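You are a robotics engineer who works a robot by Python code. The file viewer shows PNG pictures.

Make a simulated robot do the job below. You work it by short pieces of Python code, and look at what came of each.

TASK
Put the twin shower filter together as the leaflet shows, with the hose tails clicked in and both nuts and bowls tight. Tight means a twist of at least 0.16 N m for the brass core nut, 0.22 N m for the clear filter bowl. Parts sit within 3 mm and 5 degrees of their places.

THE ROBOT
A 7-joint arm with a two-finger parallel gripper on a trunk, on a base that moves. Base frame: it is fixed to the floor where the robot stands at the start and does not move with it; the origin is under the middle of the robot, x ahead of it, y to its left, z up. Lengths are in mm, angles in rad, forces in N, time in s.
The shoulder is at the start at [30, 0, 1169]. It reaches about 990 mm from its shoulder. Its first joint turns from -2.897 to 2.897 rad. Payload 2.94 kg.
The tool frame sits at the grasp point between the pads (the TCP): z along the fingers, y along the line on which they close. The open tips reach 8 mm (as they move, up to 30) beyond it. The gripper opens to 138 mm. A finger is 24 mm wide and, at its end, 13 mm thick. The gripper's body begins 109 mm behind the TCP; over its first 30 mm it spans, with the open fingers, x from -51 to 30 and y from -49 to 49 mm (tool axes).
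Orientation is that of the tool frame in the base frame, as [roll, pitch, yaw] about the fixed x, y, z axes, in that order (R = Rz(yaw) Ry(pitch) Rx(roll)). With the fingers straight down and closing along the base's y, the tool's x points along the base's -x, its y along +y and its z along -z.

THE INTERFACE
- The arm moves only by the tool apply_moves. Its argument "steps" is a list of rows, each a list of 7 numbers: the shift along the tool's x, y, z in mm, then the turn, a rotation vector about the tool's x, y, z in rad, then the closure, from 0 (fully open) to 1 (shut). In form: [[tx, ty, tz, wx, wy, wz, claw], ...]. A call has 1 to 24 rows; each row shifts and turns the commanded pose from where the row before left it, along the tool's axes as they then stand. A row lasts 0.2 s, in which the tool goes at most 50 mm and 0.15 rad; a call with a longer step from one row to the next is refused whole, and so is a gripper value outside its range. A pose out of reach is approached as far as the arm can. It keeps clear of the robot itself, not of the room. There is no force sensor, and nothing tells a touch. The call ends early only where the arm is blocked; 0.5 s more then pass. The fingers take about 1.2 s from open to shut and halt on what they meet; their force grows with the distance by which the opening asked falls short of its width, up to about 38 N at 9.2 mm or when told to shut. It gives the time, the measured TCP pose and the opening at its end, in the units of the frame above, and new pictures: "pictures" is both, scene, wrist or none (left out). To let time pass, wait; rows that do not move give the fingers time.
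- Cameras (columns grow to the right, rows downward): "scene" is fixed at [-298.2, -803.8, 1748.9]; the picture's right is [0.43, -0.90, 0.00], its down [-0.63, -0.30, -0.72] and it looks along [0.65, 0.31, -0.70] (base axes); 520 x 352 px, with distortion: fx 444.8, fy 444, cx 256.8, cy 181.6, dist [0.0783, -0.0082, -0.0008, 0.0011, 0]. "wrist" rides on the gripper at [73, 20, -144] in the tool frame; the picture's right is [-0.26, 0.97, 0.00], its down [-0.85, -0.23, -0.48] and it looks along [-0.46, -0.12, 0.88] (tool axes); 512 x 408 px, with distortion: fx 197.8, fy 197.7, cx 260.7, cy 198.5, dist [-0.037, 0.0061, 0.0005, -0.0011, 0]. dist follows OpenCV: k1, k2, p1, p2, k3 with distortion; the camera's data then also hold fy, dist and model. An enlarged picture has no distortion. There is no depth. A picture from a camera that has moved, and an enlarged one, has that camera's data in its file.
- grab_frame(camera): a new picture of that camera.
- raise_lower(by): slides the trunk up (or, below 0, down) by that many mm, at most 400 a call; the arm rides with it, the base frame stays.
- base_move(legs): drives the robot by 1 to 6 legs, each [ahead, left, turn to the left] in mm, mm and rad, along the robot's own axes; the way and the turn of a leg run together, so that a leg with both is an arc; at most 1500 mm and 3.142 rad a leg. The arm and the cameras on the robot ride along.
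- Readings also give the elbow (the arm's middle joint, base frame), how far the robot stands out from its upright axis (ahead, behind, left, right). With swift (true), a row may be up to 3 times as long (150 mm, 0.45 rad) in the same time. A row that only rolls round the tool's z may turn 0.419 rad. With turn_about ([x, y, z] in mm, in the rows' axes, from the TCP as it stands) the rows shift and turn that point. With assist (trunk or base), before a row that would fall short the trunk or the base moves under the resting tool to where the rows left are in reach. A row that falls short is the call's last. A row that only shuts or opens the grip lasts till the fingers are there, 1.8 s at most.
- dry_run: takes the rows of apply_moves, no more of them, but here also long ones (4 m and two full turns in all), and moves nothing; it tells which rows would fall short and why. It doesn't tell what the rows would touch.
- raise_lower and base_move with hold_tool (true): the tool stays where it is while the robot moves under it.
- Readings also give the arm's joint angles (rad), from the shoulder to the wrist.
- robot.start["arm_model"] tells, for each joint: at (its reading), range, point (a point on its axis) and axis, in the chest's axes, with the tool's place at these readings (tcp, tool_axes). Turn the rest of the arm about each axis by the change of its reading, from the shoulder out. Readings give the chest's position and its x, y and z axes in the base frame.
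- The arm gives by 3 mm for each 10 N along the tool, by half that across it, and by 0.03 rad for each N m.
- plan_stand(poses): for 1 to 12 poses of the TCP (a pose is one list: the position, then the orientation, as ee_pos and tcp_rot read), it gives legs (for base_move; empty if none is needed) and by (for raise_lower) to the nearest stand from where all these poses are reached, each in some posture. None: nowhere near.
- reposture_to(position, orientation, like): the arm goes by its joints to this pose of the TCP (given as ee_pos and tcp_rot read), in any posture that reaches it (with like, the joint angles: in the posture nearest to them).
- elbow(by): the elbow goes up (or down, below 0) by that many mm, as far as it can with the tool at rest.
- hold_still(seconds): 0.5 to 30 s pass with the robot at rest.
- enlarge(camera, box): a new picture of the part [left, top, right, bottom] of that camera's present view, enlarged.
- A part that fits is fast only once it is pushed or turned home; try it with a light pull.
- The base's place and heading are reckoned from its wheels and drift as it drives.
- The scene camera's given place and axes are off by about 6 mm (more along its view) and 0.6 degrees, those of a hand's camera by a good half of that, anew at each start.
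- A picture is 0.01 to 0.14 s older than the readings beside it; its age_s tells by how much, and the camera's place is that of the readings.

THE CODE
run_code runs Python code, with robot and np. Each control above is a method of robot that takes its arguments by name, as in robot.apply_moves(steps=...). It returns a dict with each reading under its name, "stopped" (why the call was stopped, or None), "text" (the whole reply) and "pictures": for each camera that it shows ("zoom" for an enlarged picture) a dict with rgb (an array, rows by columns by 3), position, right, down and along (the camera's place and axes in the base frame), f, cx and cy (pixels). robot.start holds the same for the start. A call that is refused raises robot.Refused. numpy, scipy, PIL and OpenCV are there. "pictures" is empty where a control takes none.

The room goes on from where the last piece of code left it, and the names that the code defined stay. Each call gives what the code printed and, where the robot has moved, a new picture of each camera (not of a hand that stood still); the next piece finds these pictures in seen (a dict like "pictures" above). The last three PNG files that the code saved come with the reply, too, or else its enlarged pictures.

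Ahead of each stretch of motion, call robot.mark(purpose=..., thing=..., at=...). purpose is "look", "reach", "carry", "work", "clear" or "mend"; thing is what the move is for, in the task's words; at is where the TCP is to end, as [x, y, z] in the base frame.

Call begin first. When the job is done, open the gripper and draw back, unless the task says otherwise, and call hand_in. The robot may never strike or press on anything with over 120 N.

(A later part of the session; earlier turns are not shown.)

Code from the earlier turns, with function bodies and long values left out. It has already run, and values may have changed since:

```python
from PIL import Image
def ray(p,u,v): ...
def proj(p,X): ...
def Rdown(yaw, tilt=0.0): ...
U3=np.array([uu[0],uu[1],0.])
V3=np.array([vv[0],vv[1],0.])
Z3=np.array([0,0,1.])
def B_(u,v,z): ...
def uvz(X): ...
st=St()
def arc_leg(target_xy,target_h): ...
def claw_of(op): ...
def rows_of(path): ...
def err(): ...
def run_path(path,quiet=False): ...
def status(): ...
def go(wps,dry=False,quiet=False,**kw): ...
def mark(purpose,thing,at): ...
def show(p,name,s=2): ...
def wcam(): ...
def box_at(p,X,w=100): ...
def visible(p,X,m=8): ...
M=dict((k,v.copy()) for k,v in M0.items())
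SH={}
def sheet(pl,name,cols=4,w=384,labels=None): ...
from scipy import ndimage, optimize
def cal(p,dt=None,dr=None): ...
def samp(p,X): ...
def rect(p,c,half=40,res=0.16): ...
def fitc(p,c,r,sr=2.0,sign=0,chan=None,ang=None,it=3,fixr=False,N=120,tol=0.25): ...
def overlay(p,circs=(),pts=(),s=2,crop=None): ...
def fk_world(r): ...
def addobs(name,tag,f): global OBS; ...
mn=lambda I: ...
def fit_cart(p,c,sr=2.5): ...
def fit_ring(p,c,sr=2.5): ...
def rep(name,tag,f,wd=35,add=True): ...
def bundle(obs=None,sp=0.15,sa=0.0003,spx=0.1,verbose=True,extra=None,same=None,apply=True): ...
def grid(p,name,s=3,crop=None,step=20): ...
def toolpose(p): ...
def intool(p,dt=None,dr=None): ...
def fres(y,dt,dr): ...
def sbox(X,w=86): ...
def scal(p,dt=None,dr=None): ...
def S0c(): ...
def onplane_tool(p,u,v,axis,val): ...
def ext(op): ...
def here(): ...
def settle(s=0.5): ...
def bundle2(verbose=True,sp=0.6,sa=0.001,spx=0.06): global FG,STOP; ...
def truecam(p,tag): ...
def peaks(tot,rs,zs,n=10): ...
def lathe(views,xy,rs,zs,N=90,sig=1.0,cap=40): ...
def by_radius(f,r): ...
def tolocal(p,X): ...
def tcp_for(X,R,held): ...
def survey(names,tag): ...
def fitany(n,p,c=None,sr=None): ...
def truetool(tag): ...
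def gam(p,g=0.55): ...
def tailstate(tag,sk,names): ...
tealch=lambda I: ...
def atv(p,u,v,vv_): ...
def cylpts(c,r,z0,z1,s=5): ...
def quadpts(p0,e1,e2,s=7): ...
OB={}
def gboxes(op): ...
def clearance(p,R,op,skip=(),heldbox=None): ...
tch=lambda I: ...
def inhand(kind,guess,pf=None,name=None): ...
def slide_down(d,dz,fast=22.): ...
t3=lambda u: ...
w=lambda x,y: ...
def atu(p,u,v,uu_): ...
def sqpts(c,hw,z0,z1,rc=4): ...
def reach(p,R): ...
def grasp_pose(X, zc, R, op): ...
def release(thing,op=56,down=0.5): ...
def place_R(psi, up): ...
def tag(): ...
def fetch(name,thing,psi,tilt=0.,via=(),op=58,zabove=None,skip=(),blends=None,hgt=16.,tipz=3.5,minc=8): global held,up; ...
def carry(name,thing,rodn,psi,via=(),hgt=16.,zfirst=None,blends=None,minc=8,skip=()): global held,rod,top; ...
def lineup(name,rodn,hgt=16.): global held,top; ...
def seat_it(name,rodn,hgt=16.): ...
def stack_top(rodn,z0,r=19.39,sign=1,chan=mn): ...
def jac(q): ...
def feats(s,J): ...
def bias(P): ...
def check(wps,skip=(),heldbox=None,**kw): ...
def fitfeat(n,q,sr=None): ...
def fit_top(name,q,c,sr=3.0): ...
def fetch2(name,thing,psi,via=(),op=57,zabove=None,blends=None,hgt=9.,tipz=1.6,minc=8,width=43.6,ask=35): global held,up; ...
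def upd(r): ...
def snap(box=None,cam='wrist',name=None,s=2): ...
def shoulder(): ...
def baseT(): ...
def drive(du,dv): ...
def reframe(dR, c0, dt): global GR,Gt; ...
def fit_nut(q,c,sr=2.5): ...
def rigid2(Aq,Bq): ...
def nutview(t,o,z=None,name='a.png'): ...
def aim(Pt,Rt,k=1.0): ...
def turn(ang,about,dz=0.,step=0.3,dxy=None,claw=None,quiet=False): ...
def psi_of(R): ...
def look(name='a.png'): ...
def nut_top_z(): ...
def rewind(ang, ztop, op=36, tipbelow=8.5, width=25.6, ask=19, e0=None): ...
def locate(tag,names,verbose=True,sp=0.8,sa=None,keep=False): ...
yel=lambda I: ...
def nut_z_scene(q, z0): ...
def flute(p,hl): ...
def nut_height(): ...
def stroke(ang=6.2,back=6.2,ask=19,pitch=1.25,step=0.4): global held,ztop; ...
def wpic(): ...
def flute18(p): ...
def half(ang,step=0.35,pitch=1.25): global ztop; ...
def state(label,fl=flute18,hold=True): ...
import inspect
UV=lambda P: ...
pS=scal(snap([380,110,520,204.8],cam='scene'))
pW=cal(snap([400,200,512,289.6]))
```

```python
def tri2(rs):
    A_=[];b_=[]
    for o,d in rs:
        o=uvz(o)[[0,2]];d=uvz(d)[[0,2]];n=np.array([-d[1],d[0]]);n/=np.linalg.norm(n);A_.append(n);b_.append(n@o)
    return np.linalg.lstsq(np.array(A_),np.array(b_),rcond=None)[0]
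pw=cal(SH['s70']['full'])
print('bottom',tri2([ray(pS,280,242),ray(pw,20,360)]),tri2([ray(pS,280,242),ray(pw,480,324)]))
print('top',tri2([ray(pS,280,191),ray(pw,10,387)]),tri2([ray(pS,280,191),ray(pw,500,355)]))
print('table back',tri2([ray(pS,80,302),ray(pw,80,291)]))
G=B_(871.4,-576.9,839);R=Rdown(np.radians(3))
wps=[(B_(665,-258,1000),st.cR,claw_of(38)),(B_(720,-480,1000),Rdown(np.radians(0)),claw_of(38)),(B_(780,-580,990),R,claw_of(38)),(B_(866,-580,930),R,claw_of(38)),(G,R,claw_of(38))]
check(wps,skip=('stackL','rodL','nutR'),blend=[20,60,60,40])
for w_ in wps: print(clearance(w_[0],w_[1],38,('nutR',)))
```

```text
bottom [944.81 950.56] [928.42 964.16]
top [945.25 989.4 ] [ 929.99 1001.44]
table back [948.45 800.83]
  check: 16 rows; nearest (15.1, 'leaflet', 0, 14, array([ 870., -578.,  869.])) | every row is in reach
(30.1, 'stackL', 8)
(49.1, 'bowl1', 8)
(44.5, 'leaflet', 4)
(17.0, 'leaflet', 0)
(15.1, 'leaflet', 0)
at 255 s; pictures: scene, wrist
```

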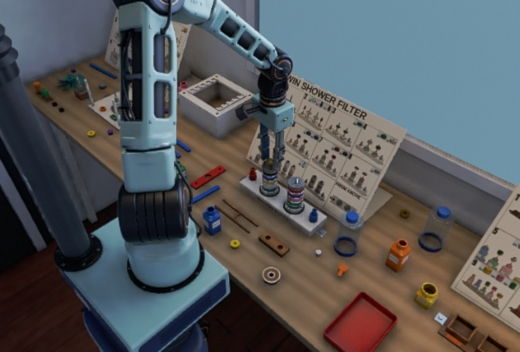

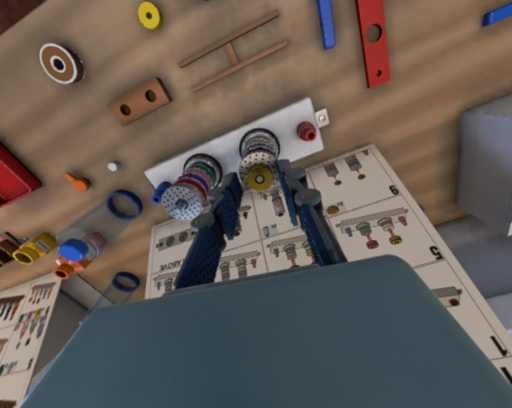

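```python
pf=scal(snap(cam='scene'))
def edge_on_plane(q,u,vs,z0,z1,sign):
    zs=np.arange(z0,z1,0.25);out=[]
    for v_ in vs:
        X=np.array([B_(u,v_+dv,0) for dv in(-4,-2,0,2,4)])[:,None]+zs[None,:,None]*Z3
        I=samp(q,X).mean(2).mean(0);g=ndimage.gaussian_filter1d(I,4,order=1)*sign;out.append(zs[np.nanargmax(g)])
    return np.array(out)
vs=np.arange(-740,-560,20)
print('scene bottom',edge_on_plane(pS,940,vs,935,970,1));print('scene top',edge_on_plane(pS,940,vs,980,1000,1))
cands=[]
for k,o in SH.items():
    if 'full' not in o or k not in STOP: continue
    q=truecam(o['full'],k)
    for v_ in(-640,0):
        X=B_(940,v_,955);d=X-q['position']
        if d@q['along']<50: continue
        u_,w_=proj(q,X)[0]
        if 5<u_<507 and 5<w_<403: cands.append((k,v_,round(u_),round(w_),uvz(q['position']).round()))
for c in cands: print(c)
```

```text
scene bottom [952.5  952.5  952.75 952.75 952.75 952.75 952.75 952.75 952.75]
scene top [989.25 989.25 989.25 989.25 989.5  989.5  989.5  989.5  989.5 ]
('s1', -640, 242, 343, array([ 527., -327., 1194.]))
('s2', -640, 65, 348, array([ 537., -151., 1158.]))
('s2', 0, 375, 321, array([ 537., -151., 1158.]))
('s17', 0, 471, 375, array([ 593., -167., 1048.]))
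('s18', 0, 483, 390, array([ 591., -168., 1034.]))
('s19', 0, 484, 390, array([ 591., -168., 1034.]))
('s21', 0, 217, 361, array([ 619., -317., 1128.]))
('s25', -640, 293, 341, array([ 610., -277., 1120.]))
('s28', 0, 269, 363, array([ 602., -304., 1129.]))
('s31', -640, 236, 367, array([ 607., -299., 1128.]))
('s34', -640, 271, 366, array([ 618., -294., 1131.]))
('s37', -640, 147, 363, array([ 597., -224., 1135.]))
('s40', 0, 331, 325, array([ 572., -294., 1120.]))
('s41', 0, 340, 360, array([ 571., -294., 1061.]))
('s43', -640, 183, 359, array([ 597., -317., 1130.]))
('s44', -640, 172, 400, array([ 596., -317., 1071.]))
('s46', -640, 239, 352, array([ 594., -297., 1124.]))
('s47', -640, 239, 351, array([ 594., -296., 1124.]))
('s48', -640, 236, 376, array([ 595., -295., 1083.]))
('s50', -640, 186, 376, array([ 600., -213., 1129.]))
('s54', -640, 272, 366, array([ 618., -293., 1129.]))
('s55', -640, 272, 383, array([ 616., -292., 1101.]))
('s58', -640, 145, 367, array([ 594., -223., 1128.]))
('s59', -640, 140, 383, array([ 592., -223., 1101.]))
('s65', -640, 41, 347, array([ 587., -253., 1117.]))
('s65', 0, 427, 335, array([ 587., -253., 1117.]))
('s70', -640, 67, 357, array([ 590., -245., 1116.]))
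('s70', 0, 452, 326, array([ 590., -245., 1116.]))
('s72', -640, 69, 358, array([ 589., -245., 1115.]))
('s72', 0, 452, 324, array([ 589., -245., 1115.]))
('s73', -640, 68, 359, array([ 590., -244., 1115.]))
('s73', 0, 454, 326, array([ 590., -244., 1115.]))
('s74', -640, 127, 376, array([ 594., -229., 1115.]))
('s75', -640, 130, 377, array([ 595., -228., 1115.]))
('s76', -640, 133, 375, array([ 595., -227., 1114.]))
at 255 s; pictures: none, as the robot has not moved
```

```python
def wallimg(q,u=940):
    vs=np.arange(400,-1100,-1.25);zs=np.arange(1030,880,-1.)
    X=u*U3+vs[None,:,None]*V3+zs[:,None,None]*Z3
    I=np.nan_to_num(samp(q,X));uv=proj(q,X.reshape(-1,3)).reshape(len(zs),len(vs),2);H,W=q['rgb'].shape[:2]
    I[(uv[...,0]<0)|(uv[...,0]>W-1)|(uv[...,1]<0)|(uv[...,1]>H-1)|((X-q['position'])@q['along']<30)]=0
    I=np.clip((np.clip(I,0,255)/255)**.7*255,0,255).astype(np.uint8).copy()
    for z in(952.7,989.4): I[int(round(1030-z)),::8]=(255,0,0)
    return I
ims=[wallimg(pf)]+[wallimg(truecam(SH[k]['full'],k)) for k in['s1','s2','s17','s65','s70','s73']]
Image.fromarray(np.vstack(ims)).save('a.png')
```

```text
at 255 s; pictures: a.png
```

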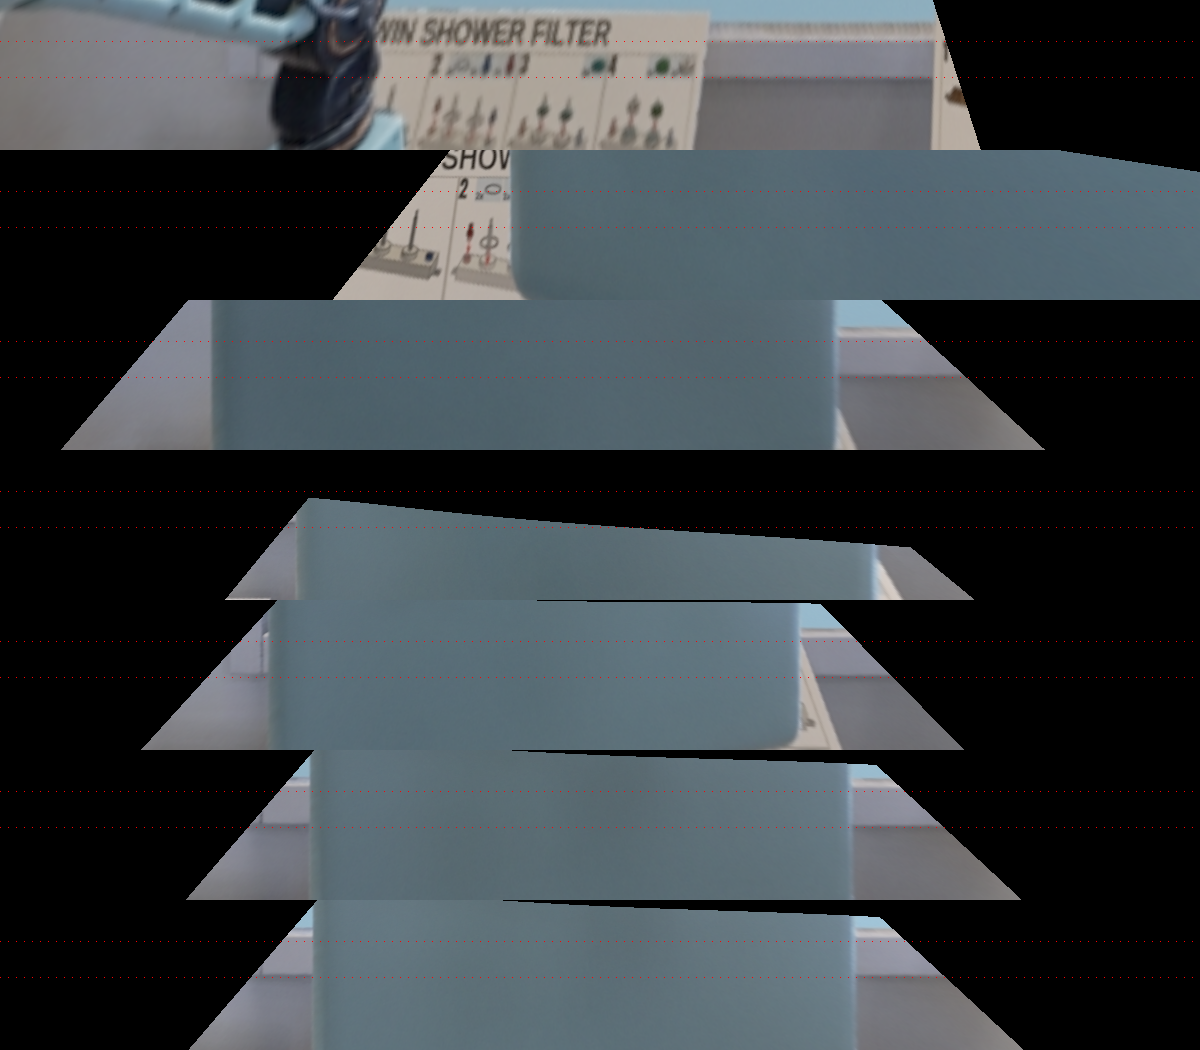

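```python
vs=np.arange(-1000,60,5.)
OB['sill']=np.array([B_(929,v_,z) for v_ in vs for z in np.arange(960,1001,5.)])
OB['wall']=OB['wall']+4*U3
R=Rdown(0.);G=B_(863.5,-577.5,838)
wps=[(B_(665,-258,1002),st.cR,claw_of(40)),(B_(720,-480,1000),R,claw_of(42)),(B_(785,-582,985),R,claw_of(42)),(B_(858,-580,905),R,claw_of(42)),(G,R,claw_of(42))]
bl=[20,70,50,40]
c=check(wps,skip=('stackL','rodL','nutR'),blend=bl);print(clearance(G,R,42,('nutR','leaflet')))
if c>11:
    mark('reach','brass core nut',G)
    go(wps,blend=bl)
    settle();pf=here()
    q=cal(snap(box_at(cal(pf),M['nutR'],86)));f=fit_nut(q,M['nutR'],3.)
    print('nut',uvz(f['c']),f['r'],f['n'],'outer',uvz(f['outer']['c']),f['outer']['r'],'local',tolocal(q,f['c']))
    p2=scal(snap(sbox(B_(871,-577,930),200),cam='scene'))
    sheet([overlay(gam(q,.7),[(f['c'],12.7),(f['c'],4.35)],s=2),p2['rgb']],'a.png',cols=2,w=780)
```

```text
check: 16 rows; nearest (14.5, 'sill', 0, 16, array([ 863., -577.,  838.])) | every row is in reach
(14.5, 'sill', 0)
t 258.5 uvz [ 869.31 -578.35  845.7 ] err(uvz) [ 5.81 -0.85  7.7 ] roterr mrad [-8.59 -4.02  3.79] open 40.5 q [ 0.04  1.26 -0.61  0.95  0.66  1.09 -0.61]
  cam-TCP [ 869.48 -576.73  845.27] err [5.98 0.77 7.27] rot mrad [-7.27 -3.8   4.12] open 40.5
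nut [ 872.02 -573.68  815.11] 4.7687336462527385 0.6833333333333333 outer [ 871.85 -573.64  815.11] 12.725885777288022 local [-2.44  3.26 30.14]
at 259 s; pictures: scene, wrist, a.png
```

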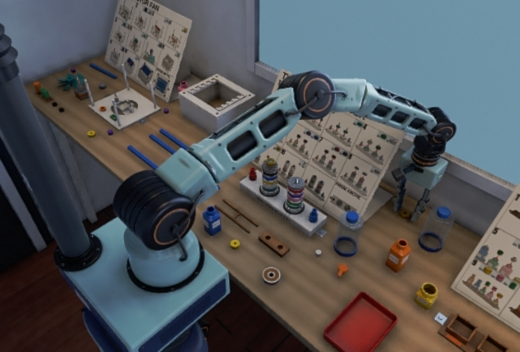

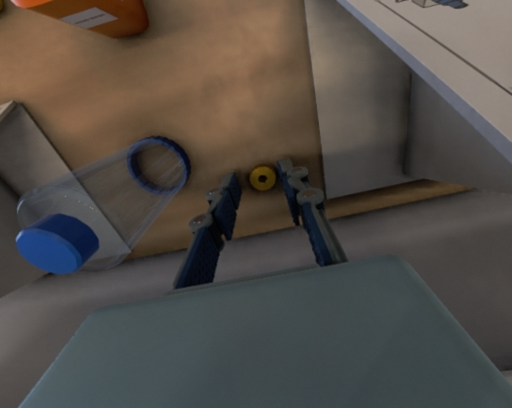

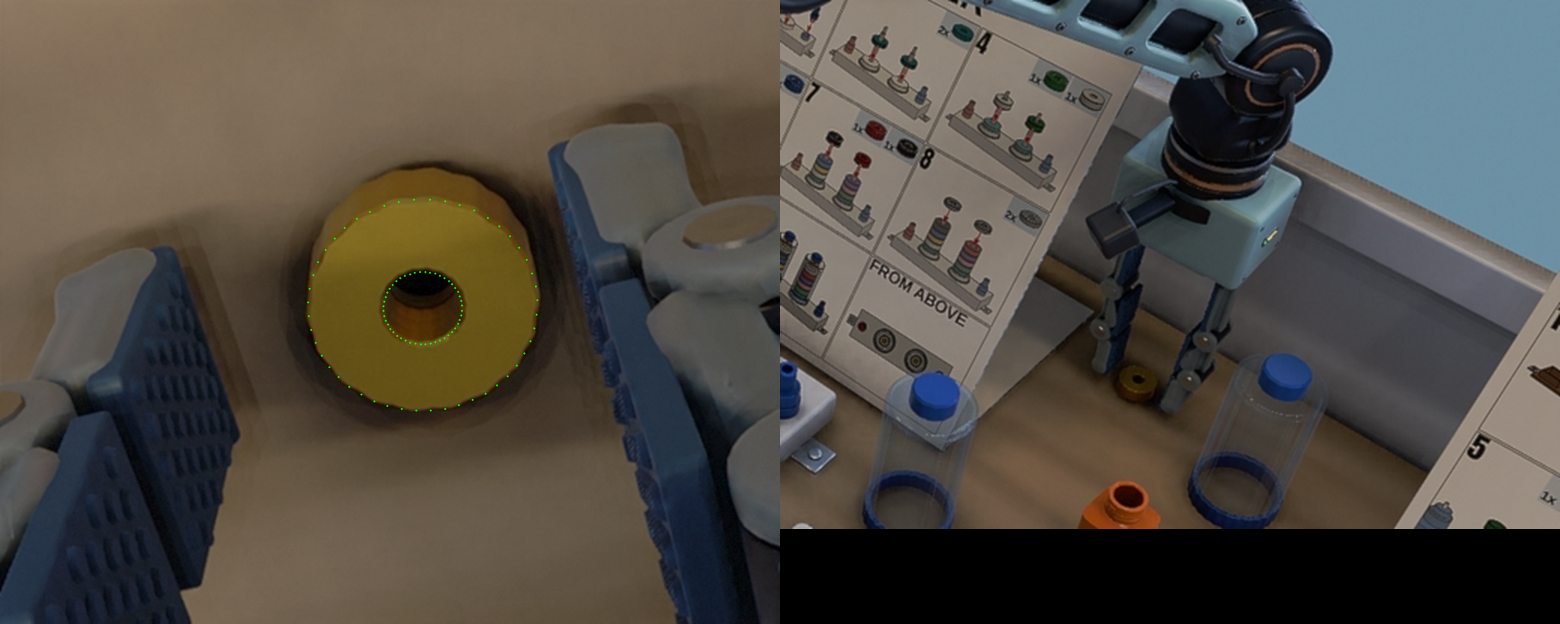

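```python
q=cal(pf);L=UV(OB['leaflet']);edge=OB['leaflet'][L[:,1]<-511]
im=overlay(gam(q,.7),[(M['bowl2'],31),(np.r_[M['bowl2'][:2],928.6],15.5)],pts=[X for X in edge[::3] if (X-q['position'])@q['along']>20]+[B_(949,v_,800) for v_ in range(-700,-400,30)]+[B_(929,v_,960) for v_ in range(-800,-300,20)]);Image.fromarray(im).save('a.png')
print(clearance(st.tp+B_(-1,3.2,-10),st.tR,42,('nutR',)),clearance(st.tp+B_(-1,3.2,-10),st.tR,42,('nutR','sill')))
r=robot.dry_run(steps=[[0,0,0,0,0,0,st.claw]]);print(r['text'])
print(reach(st.tp,st.tR),uvz(shoulder()))
```

```text
(9.8, 'sill', 0) (10.2, 'leaflet', 0)
every row is in reach
664.4166651973692 [ 238.41 -370.3  1169.2 ]
at 259 s; pictures: scene, wrist, a.png
```

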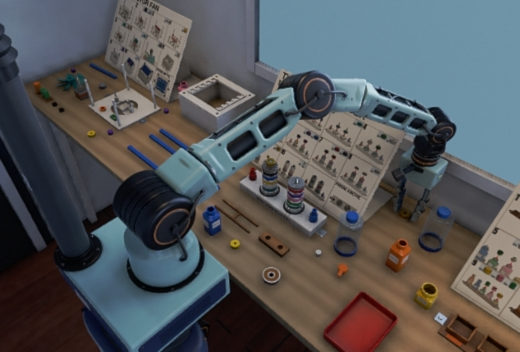

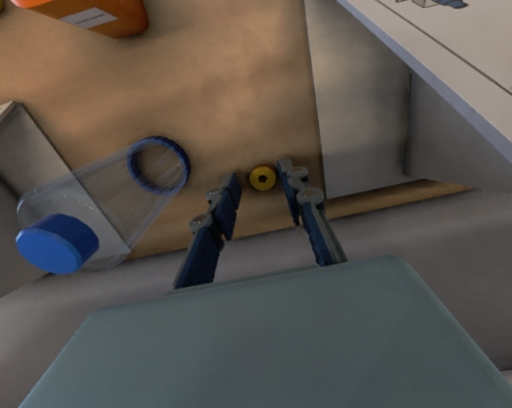

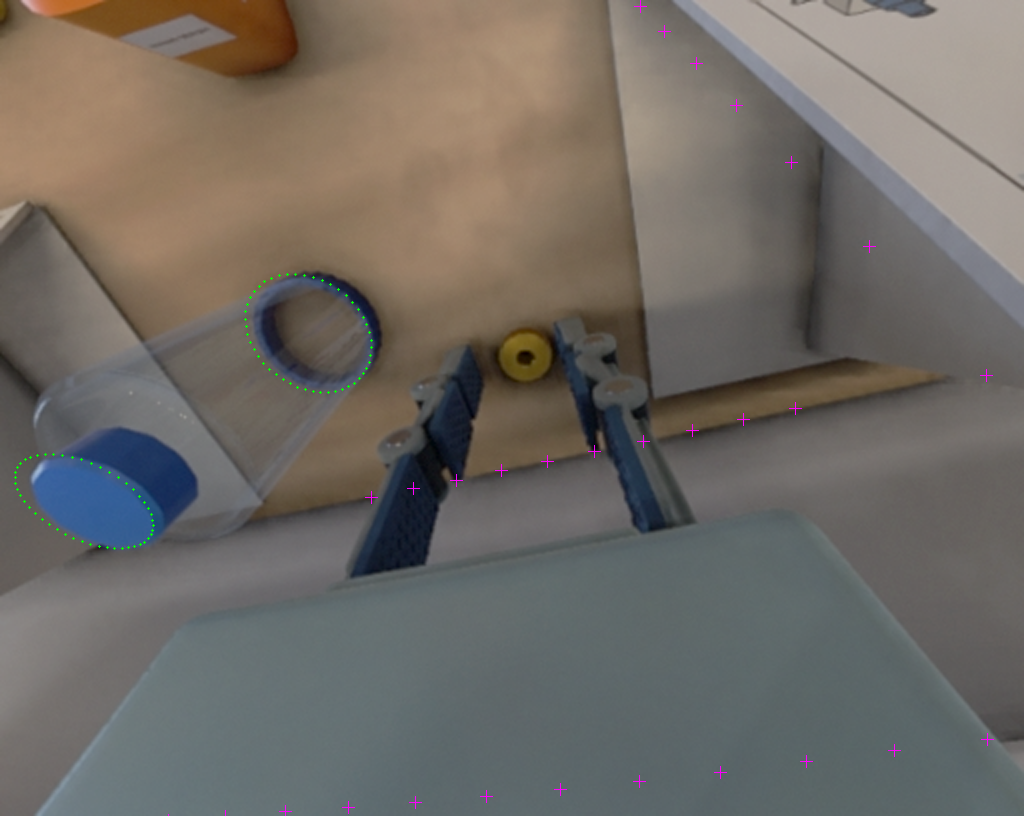

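```python
P=st.cp+st.tR@np.array([1.2,3.2,9.3])
mark('reach','brass core nut',P+st.e)
run_path([(st.cp+(P-st.cp)*[.8,.8,.5],st.cR,claw_of(39)),(P,st.cR,claw_of(35)),(P,st.cR,claw_of(35)),(P,st.cR,claw_of(19))])
pf=here()
q=cal(snap(box_at(cal(pf),f['c'],86)));f=fit_nut(q,f['c'],3.)
held=tolocal(q,f['outer']['c'])
print('nut',uvz(f['c']),f['r'],f['n'],'outer',uvz(f['outer']['c']),f['outer']['r'],'local',held)
up=st.tR.T@Z3;print(up)
sheet([overlay(gam(q,.7),[(f['c'],12.7),(f['c'],4.35)],s=2)],'a.png',cols=1,w=780)
```

```text
t 260.4 uvz [ 869.73 -574.79  835.5 ] err(uvz) [ 7.41 -0.42  6.83] roterr mrad [-8.59 -4.02  3.79] open 25.5 q [ 0.04  1.27 -0.61  0.95  0.66  1.08 -0.6 ]
  cam-TCP [ 870.08 -574.93  835.99] err [ 7.75 -0.56  7.32] rot mrad [-8.42 -5.16  2.8 ] open 25.5
nut [ 872.06 -574.85  815.11] 4.385456308802017 0.675 outer [ 872.32 -574.91  815.11] 12.583483864304968 local [-2.14  0.19 20.89]
[-0.01 -0.01 -1.  ]
at 260 s; pictures: scene, wrist, a.png
```

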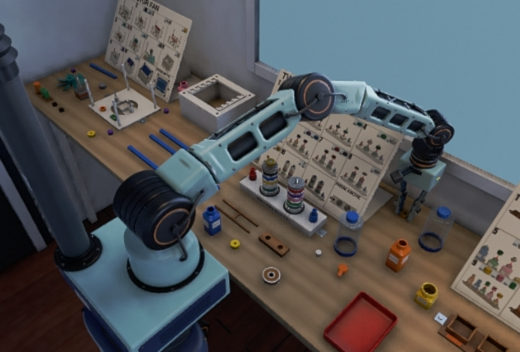

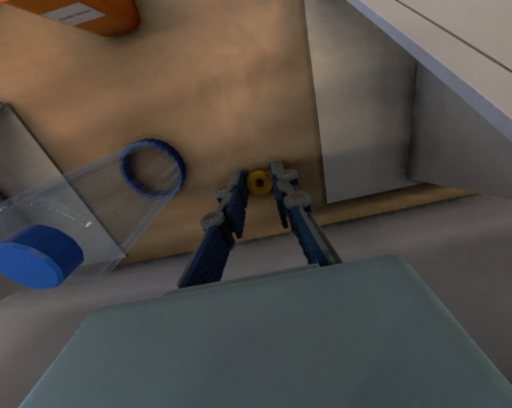

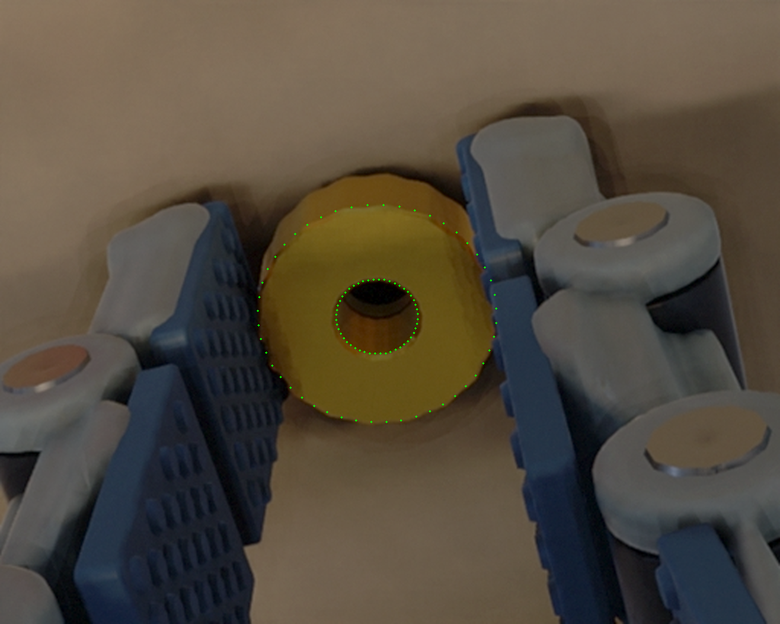

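```python
held=np.array([-2.0,0.15,21.3]);rod=M['tipR'].copy();HIST=[]
Rn=place_R(np.radians(160),up);H=tcp_for(rod+[0,0,15+3.5],Rn,held)
c_=st.claw
wps=[(st.cp+B_(-3,-1,25),st.cR,c_),(B_(805,-586,975),Rdown(0.05),c_),(B_(735,-520,1003),Rdown(np.radians(55)),c_),(B_(680,-400,1003),Rdown(np.radians(125)),c_),(H+[0,0,14],Rn,c_),(H,Rn,c_)]
bl=[15,40,50,40,10]
hb=(held+[-13,-13,0],held+[13,13,15])
c=check(wps,skip=('nutR','rodR','stackR'),heldbox=hb,blend=bl)
if c>9:
    mark('carry','brass core nut',H)
    go(wps,blend=bl);settle()
    t=tag();o=locate(t,['tipL','tailBs','tailRs','brown','tipR']);f,q,p2=nutview(t,o)
    print('held',tolocal(dict(tp=st.tp,tR=st.tR),f['c']))
```

```text
check: 27 rows; nearest (12.6, 'leaflet', 0, 1, array([ 861., -575.,  841.])) | every row is in reach
t 266.7 uvz [ 668.23 -353.78  982.2 ] err(uvz) [ 1.89 -1.88  3.73] roterr mrad [-5.77 -7.64  6.44] open 25.5 q [-0.14  0.38 -0.11  2.02  0.07  0.74 -2.81]
  s77 ['tipL', 'tailBs', 'tailRs', 'brown'] cost 1.7 corr [ 0.62 -0.59 -0.57] [-0.38  0.03  2.41] | true TCP [ 668.23 -355.53  982.72] servo err [ 1.88 -3.63  4.25] mrad [-6.57 -9.9   5.22]
  nut top - tip [ 2.09 -3.78 22.73] fit [ 1.68 -3.62 22.73] r 4.72 n 0.54 outer [ 2.09 -3.67 22.73] 12.56
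held [-2.44  0.14 21.3 ]
at 267 s; pictures: scene, wrist, a.png
```

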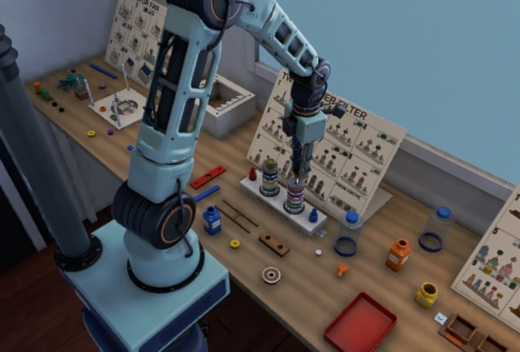

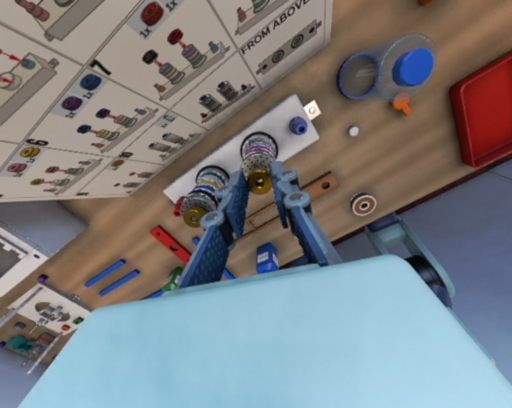

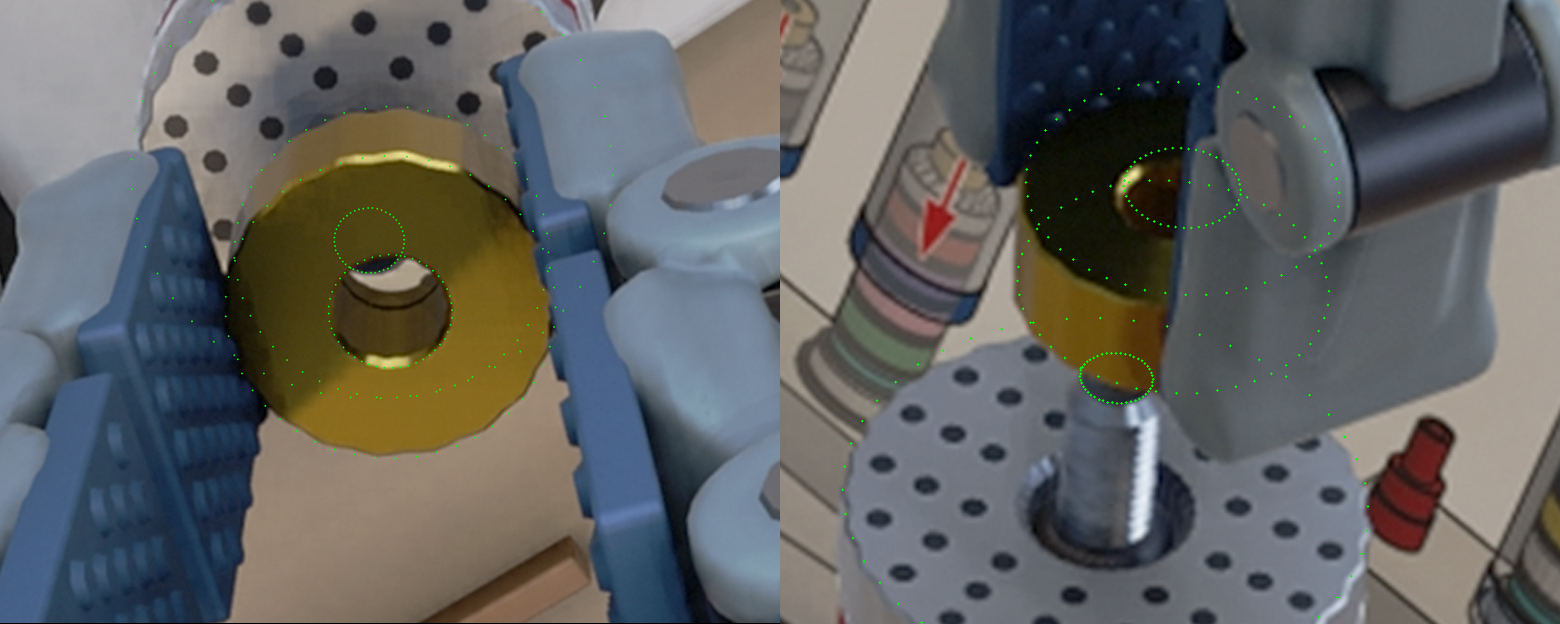

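```python
held=np.array([-2.7,0.1,22.7]);f,q,p2=nutview(t,o)
print('held',tolocal(dict(tp=st.tp,tR=st.tR),f['c']),tolocal(dict(tp=st.tp,tR=st.tR),f['outer']['c']),'tilt of nut',uvz(st.tR@up)*1000)
# check of the rod's place in this view: the mesh disc
g=fitc(q,np.r_[rod[:2],924.8],21.8,sr=1.5,ang=(-70,30));print(uvz(g['c']-rod),g['r'],g['n'])
```

```text
nut top - tip [ 1.46 -3.49 21.33] fit [ 1.17 -3.22 21.33] r 4.76 n 0.53 outer [ 1.59 -3.3  21.33] 12.67
held [-3.06 -0.05 22.7 ] [-2.65 -0.12 22.7 ] tilt of nut [ -9.92   6.55 999.93]
[  1.31  -1.3  -13.88] 20.010022369825478 0.6916666666666667
at 267 s; pictures: a.png
```

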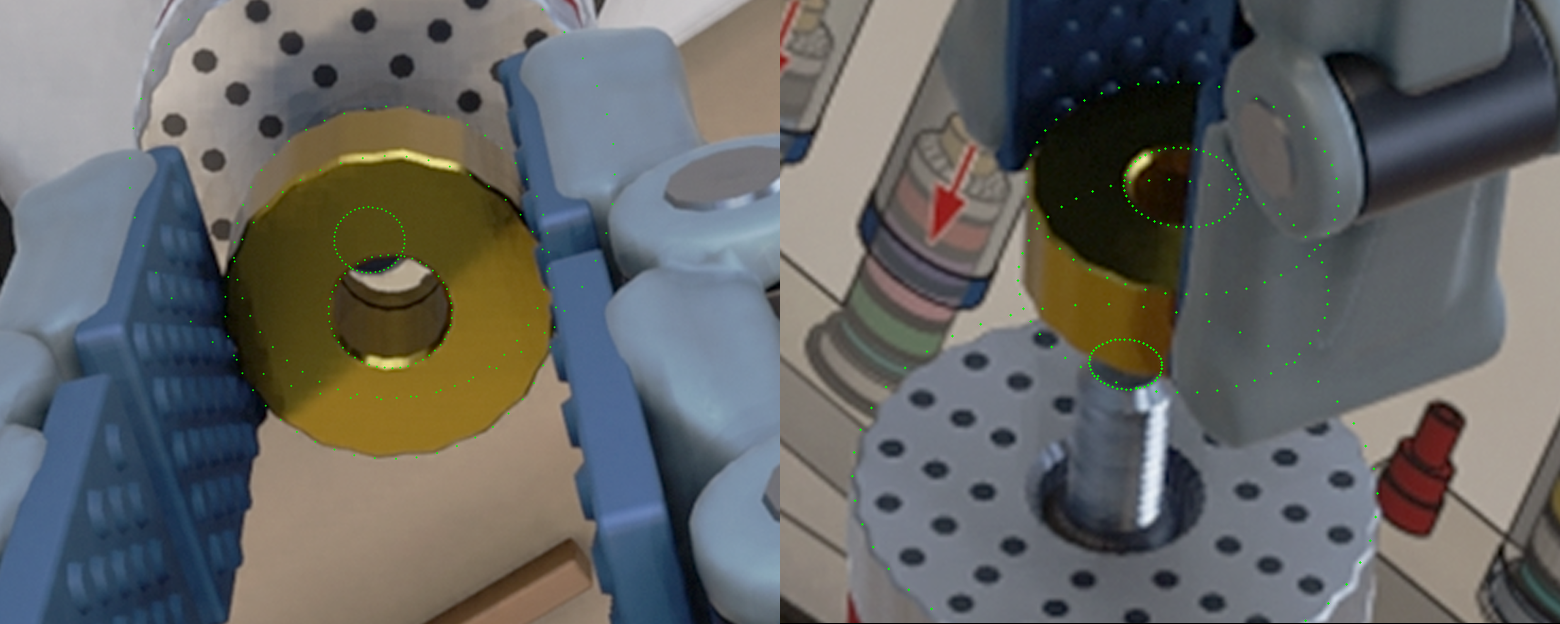

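```python
held=tolocal(dict(tp=st.tp,tR=st.tR),rod+B_(1.55,-3.5,21.6));print(held)
Rn=place_R(np.radians(160),up);P,R=aim(tcp_for(rod+[0,0,15+1.8],Rn,held),Rn)
mark('carry','brass core nut',P+st.e)
run_path([(st.cp+(P-st.cp)*[.7,.7,.4],R,st.claw),(P,R,st.claw)]);settle()
t=tag();o=locate(t,['tipL','tailBs','tailRs','brown']);f,q,p2=nutview(t,o);print('tilt of nut',uvz(st.tR@up)*1000)
```

```text
[-2.61  0.08 22.43]
t 267.8 uvz [ 666.21 -350.25  978.2 ] err(uvz) [ 1.2  -1.69  4.56] roterr mrad [-11.07  -5.26   5.52] open 25.5 q [-0.15  0.4  -0.11  2.01  0.07  0.74 -2.81]
  s78 ['tipL', 'tailBs', 'tailRs', 'brown'] cost 1.6 corr [ 1.09 -0.11 -0.09] [ 0.   -0.98  2.63] | true TCP [ 667.19 -351.99  977.68] servo err [ 2.19 -3.42  4.05] mrad [-11.9   -6.56   5.92]
  nut top - tip [ 0.22  0.07 16.6 ] fit [-0.02  0.31 16.6 ] r 4.79 n 0.43 outer [ 0.31  0.25 16.6 ] 12.70
tilt of nut [  3.34   5.36 999.98]
at 268 s; pictures: scene, wrist, a.png
```

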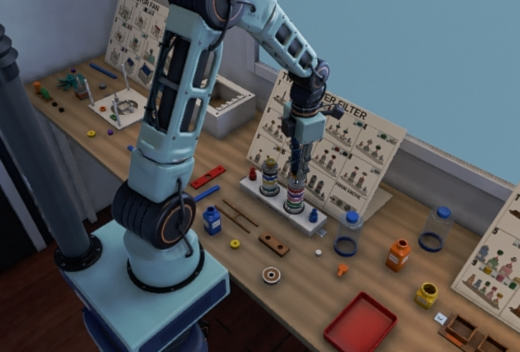

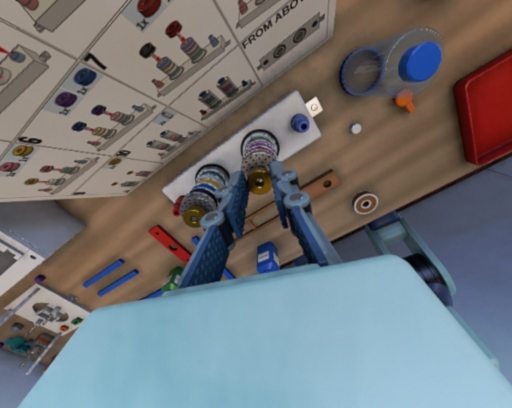

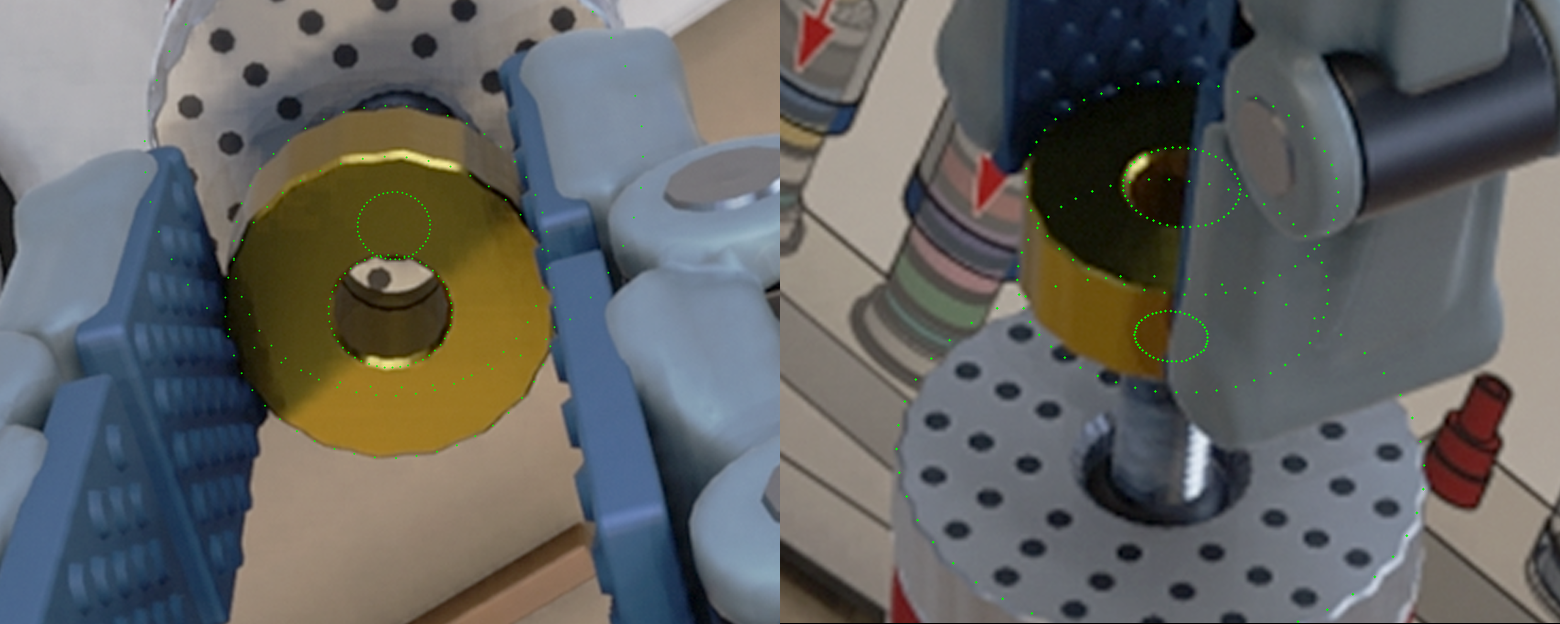

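```python
E0=st.e*[1,1,0]+[0,0,3.6]
P=st.cp+B_(-0.2,-0.1,-13.3)
mark('carry','brass core nut',P+st.e)
run_path([(st.cp+(P-st.cp)*k,st.cR,st.claw) for k in(.2,.45,.7,.9,1)]);settle()
t=tag();o=locate(t,['tipL','tailBs','tailRs','brown']);f,q,p2=nutview(t,o)
ztop=f['c'][2];print('scene height',nut_height()-rod[2])
```

```text
t 269.5 uvz [ 667.37 -349.94  966.3 ] err(uvz) [ 2.57 -1.28  5.96] roterr mrad [-10.81  -7.47   4.5 ] open 25.5 q [-0.14  0.42 -0.1   2.02  0.07  0.71 -2.81]
  s79 ['tipL', 'tailBs', 'tailRs', 'brown'] cost 3.1 corr [1.12 1.33 0.4 ] [0.15 0.42 1.5 ] | true TCP [ 667.15 -352.45  967.23] servo err [ 2.34 -3.79  6.9 ] mrad [-11.02  -9.37   4.77]
  nut top - tip [ 0.24 -0.37  6.14] fit [ 0.   -0.54  6.14] r 4.55 n 0.61 outer [ 0.33 -0.24  6.14] 12.68
scene height 5.540526223810957
at 270 s; pictures: scene, wrist, a.png
```

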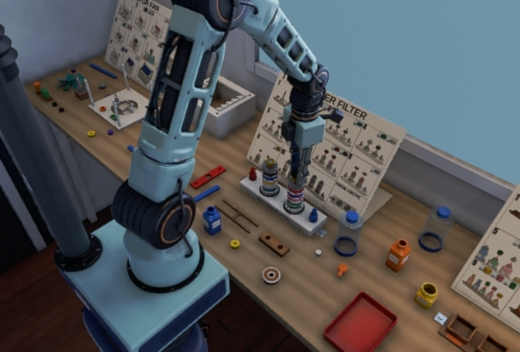

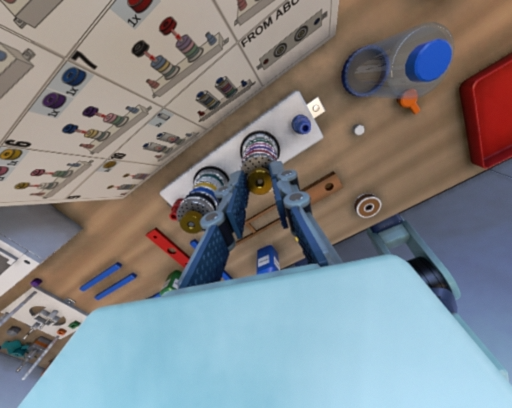

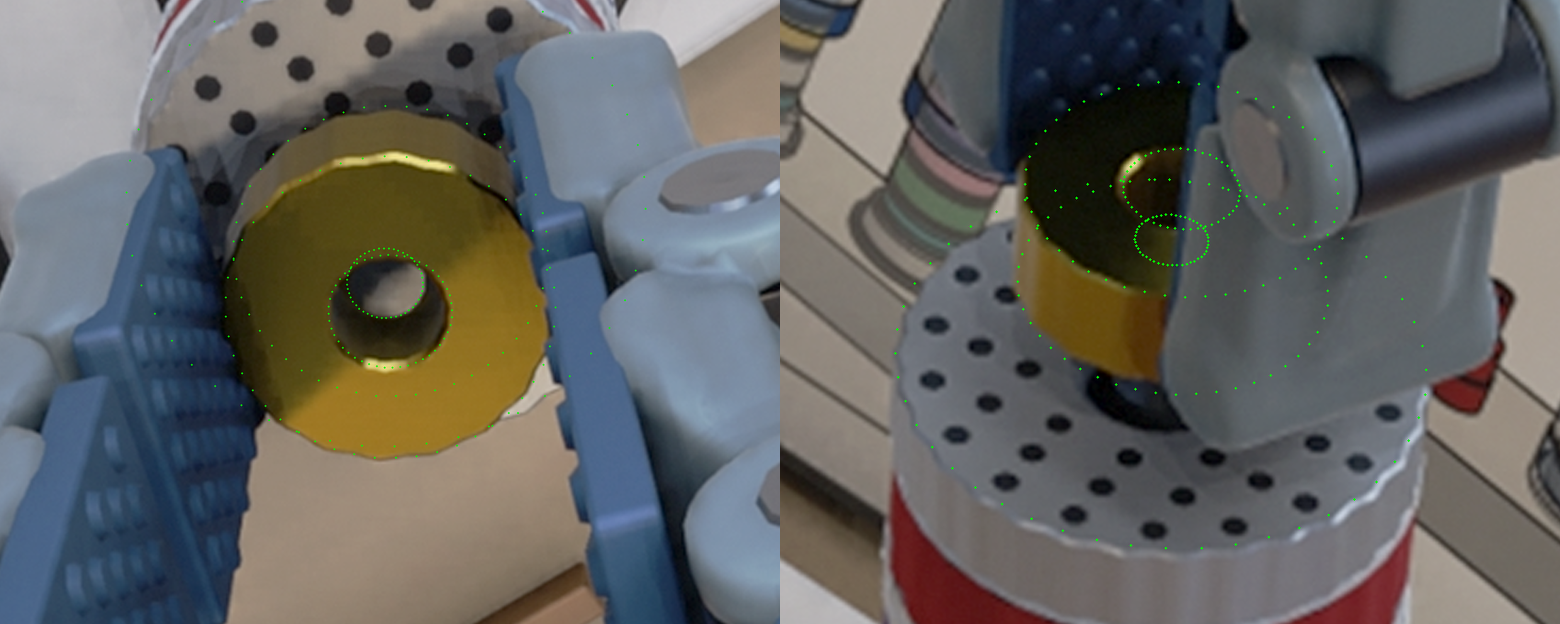

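```python
ztop=nut_height();mark('work','brass core nut',st.tp-[0,0,5])
turn(6.2,held*[1,1,0],dz=-1.25,step=0.4)
z=nut_height();print('nut top %.2f above tip, sank %.2f'%(z-rod[2],ztop-z));ztop=z
t=tag();o=locate(t,['tipL','tailBs','tailRs','brown']);f,q,p2=nutview(t,o)
```

```text
t 273.8 uvz [ 667.11 -350.67  964.1 ] err(uvz) [ 2.24 -2.22  5.01] roterr mrad [-6.59 -9.33 13.26] open 25.3 q [-1.04  1.   -1.38  2.02  1.11  1.19  2.55]
nut top 4.29 above tip, sank 1.25
  s80 ['tipL', 'tailBs', 'tailRs', 'brown'] cost 4.7 corr [0.5  0.74 0.59] [ 1.41 -0.45  8.65] | true TCP [ 666.99 -351.9   965.07] servo err [ 2.12 -3.44  5.98] mrad [-6.67 -9.32 19.77]
  nut top - tip [0.01 0.03 3.98] fit [-0.56  0.33  3.98] r 4.74 n 0.60 outer [-0.09  0.32  3.98] 12.75
at 274 s; pictures: scene, wrist, a.png
```

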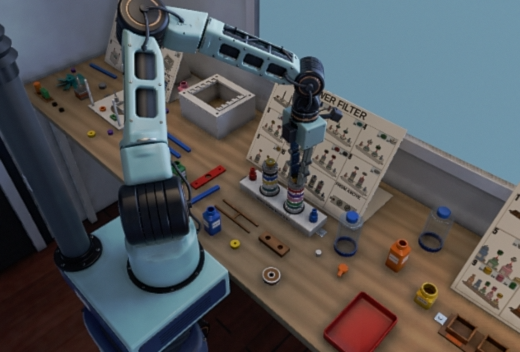

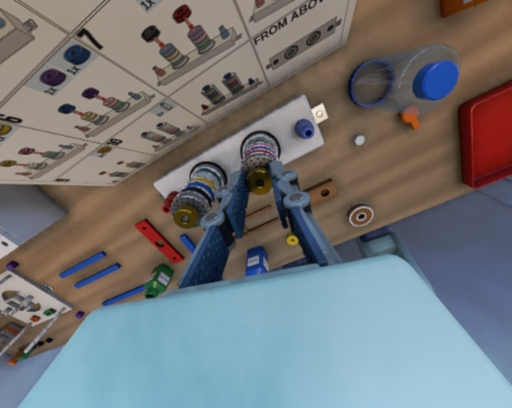

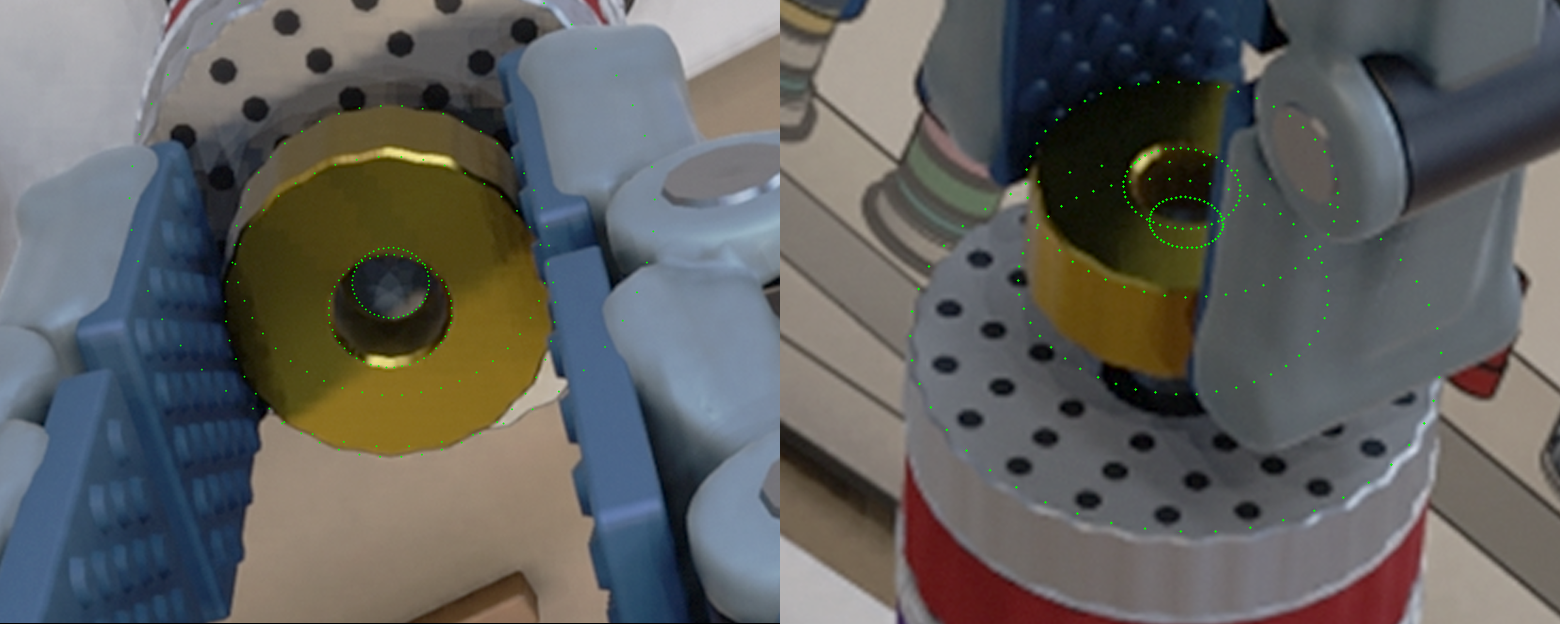

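```python
print(robot.dry_run(steps=[[0,0,0,0,0,0.1,st.claw]]*7)['text'])
print(robot.start['arm_model']['joints'][6] if 'joints' in robot.start['arm_model'] else robot.start['arm_model'])
E0=B_(2.1,-3.4,3.6)
```

```text
would fall short: row 7 (row 7: joint 7 at its end (1 is at the shoulder); short by 0.0 mm and 0.087 rad; another posture of the arm reaches the last pose; with assist the robot looks for a place from which the rows are in reach)
{'at': [0.18518, -0.57701, -1.1507, 2.07816, -0.53442, 1.36712, -1.27549], 'range': [[-2.86234, 2.86234], [-1.46608, 2.05949], [-2.56563, 2.56563], [0.03491, 2.56563], [-2.86234, 2.86234], [-2.00713, 2.00713], [-3.00197, 3.00197]], 'point': [[30.0, 0.0, -140.0], [30.0, 0.0, 0.0], [-27.9, 10.8, 90.5], [-157.3, 3.3, 309.3], [-124.9, -109.1, 314.2], [-28.0, -320.5, 263.6], [-28.3, -319.8, 193.6]], 'axis': [[0.0, 0.0, -1.0], [0.184, 0.9829, 0.0], [-0.5362, 0.1004, 0.8381], [0.8272, 0.26, 0.4981], [0.4073, -0.8882, -0.2128], [0.909, 0.4167, 0.0005], [-0.004, 0.01, -0.9999]], 'slides': [False, False, False, False, False, False, False], 'tcp': [-29.1, -317.8, -8.4], 'tool_axes': [[-0.991, -0.1341, 0.0026], [-0.134, 0.9909, 0.0104], [-0.004, 0.01, -0.9999]]}
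at 274 s; pictures: scene, wrist
```

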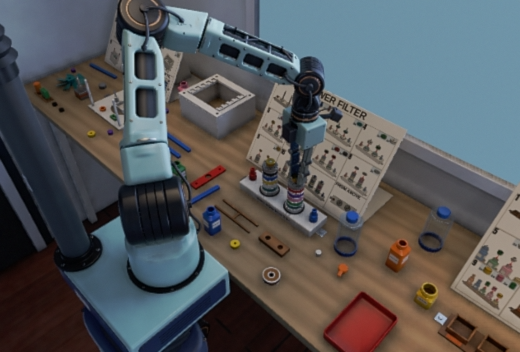

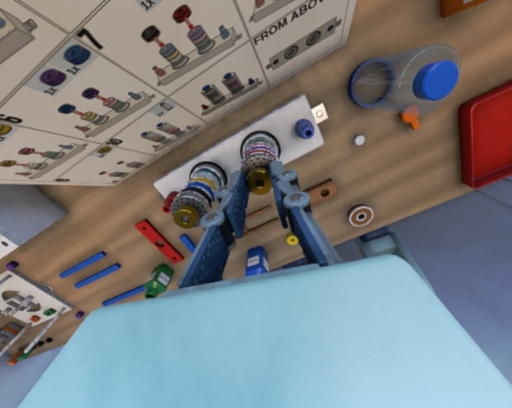

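```python
mark('work','brass core nut',st.tp-[0,0,2.5])
stroke()
if 2.7<ztop-rod[2]<3.4 and abs(st.open-25.6)<1.2:
    stroke()
t=tag();o=locate(t,['tipL','tailBs','tailRs','brown','tipR']);held=tolocal(dict(tp=st.tp,tR=st.tR),np.r_[rod[:2],ztop]);print('held',held);f,q,p2=nutview(t,o)
```

```text
t 278.4 uvz [ 665.02 -349.3   964.7 ] err(uvz) [ 2.75 -1.55  3.29] roterr mrad [-8.57 -7.24 11.48] open 35.9 q [-0.15  0.41 -0.11  2.03  0.08  0.71 -2.82]
t 282.7 uvz [ 663.88 -349.39  964.8 ] err(uvz) [ 1.61 -1.64  4.92] roterr mrad [-6.12 -7.37  2.26] open 24.9 q [-1.04  1.   -1.38  2.03  1.11  1.19  2.56]
  nut top 2.89 above tip, sank 1.40
t 287.1 uvz [ 664.49 -349.6   964.2 ] err(uvz) [ 2.22 -1.85  4.19] roterr mrad [-12.    -4.95  11.53] open 35.9 q [-0.16  0.42 -0.12  2.03  0.08  0.71 -2.82]
t 291.7 uvz [ 664.22 -350.33  963.7 ] err(uvz) [ 1.95 -2.58  5.22] roterr mrad [-2.24 -8.42  7.22] open 25.6 q [-1.04  1.01 -1.38  2.03  1.13  1.2   2.54]
  nut top 1.87 above tip, sank 1.03
  s81 ['tipL', 'tailBs', 'tailRs', 'brown', 'tipR'] cost 10.1 corr [1.9  1.24 0.27] [-0.44  1.41 17.1 ] | true TCP [ 664.35 -351.42  963.73] servo err [ 2.08 -3.67  5.25] mrad [-4.18 -5.12 23.58]
held [ 0.18 -0.04 23.18]
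  nut top - tip [0.   0.   1.87] fit [-0.04 -0.06  1.87] r 4.34 n 0.68 outer [0.07 0.02 1.87] 12.76
at 292 s; pictures: scene, wrist, a.png
```

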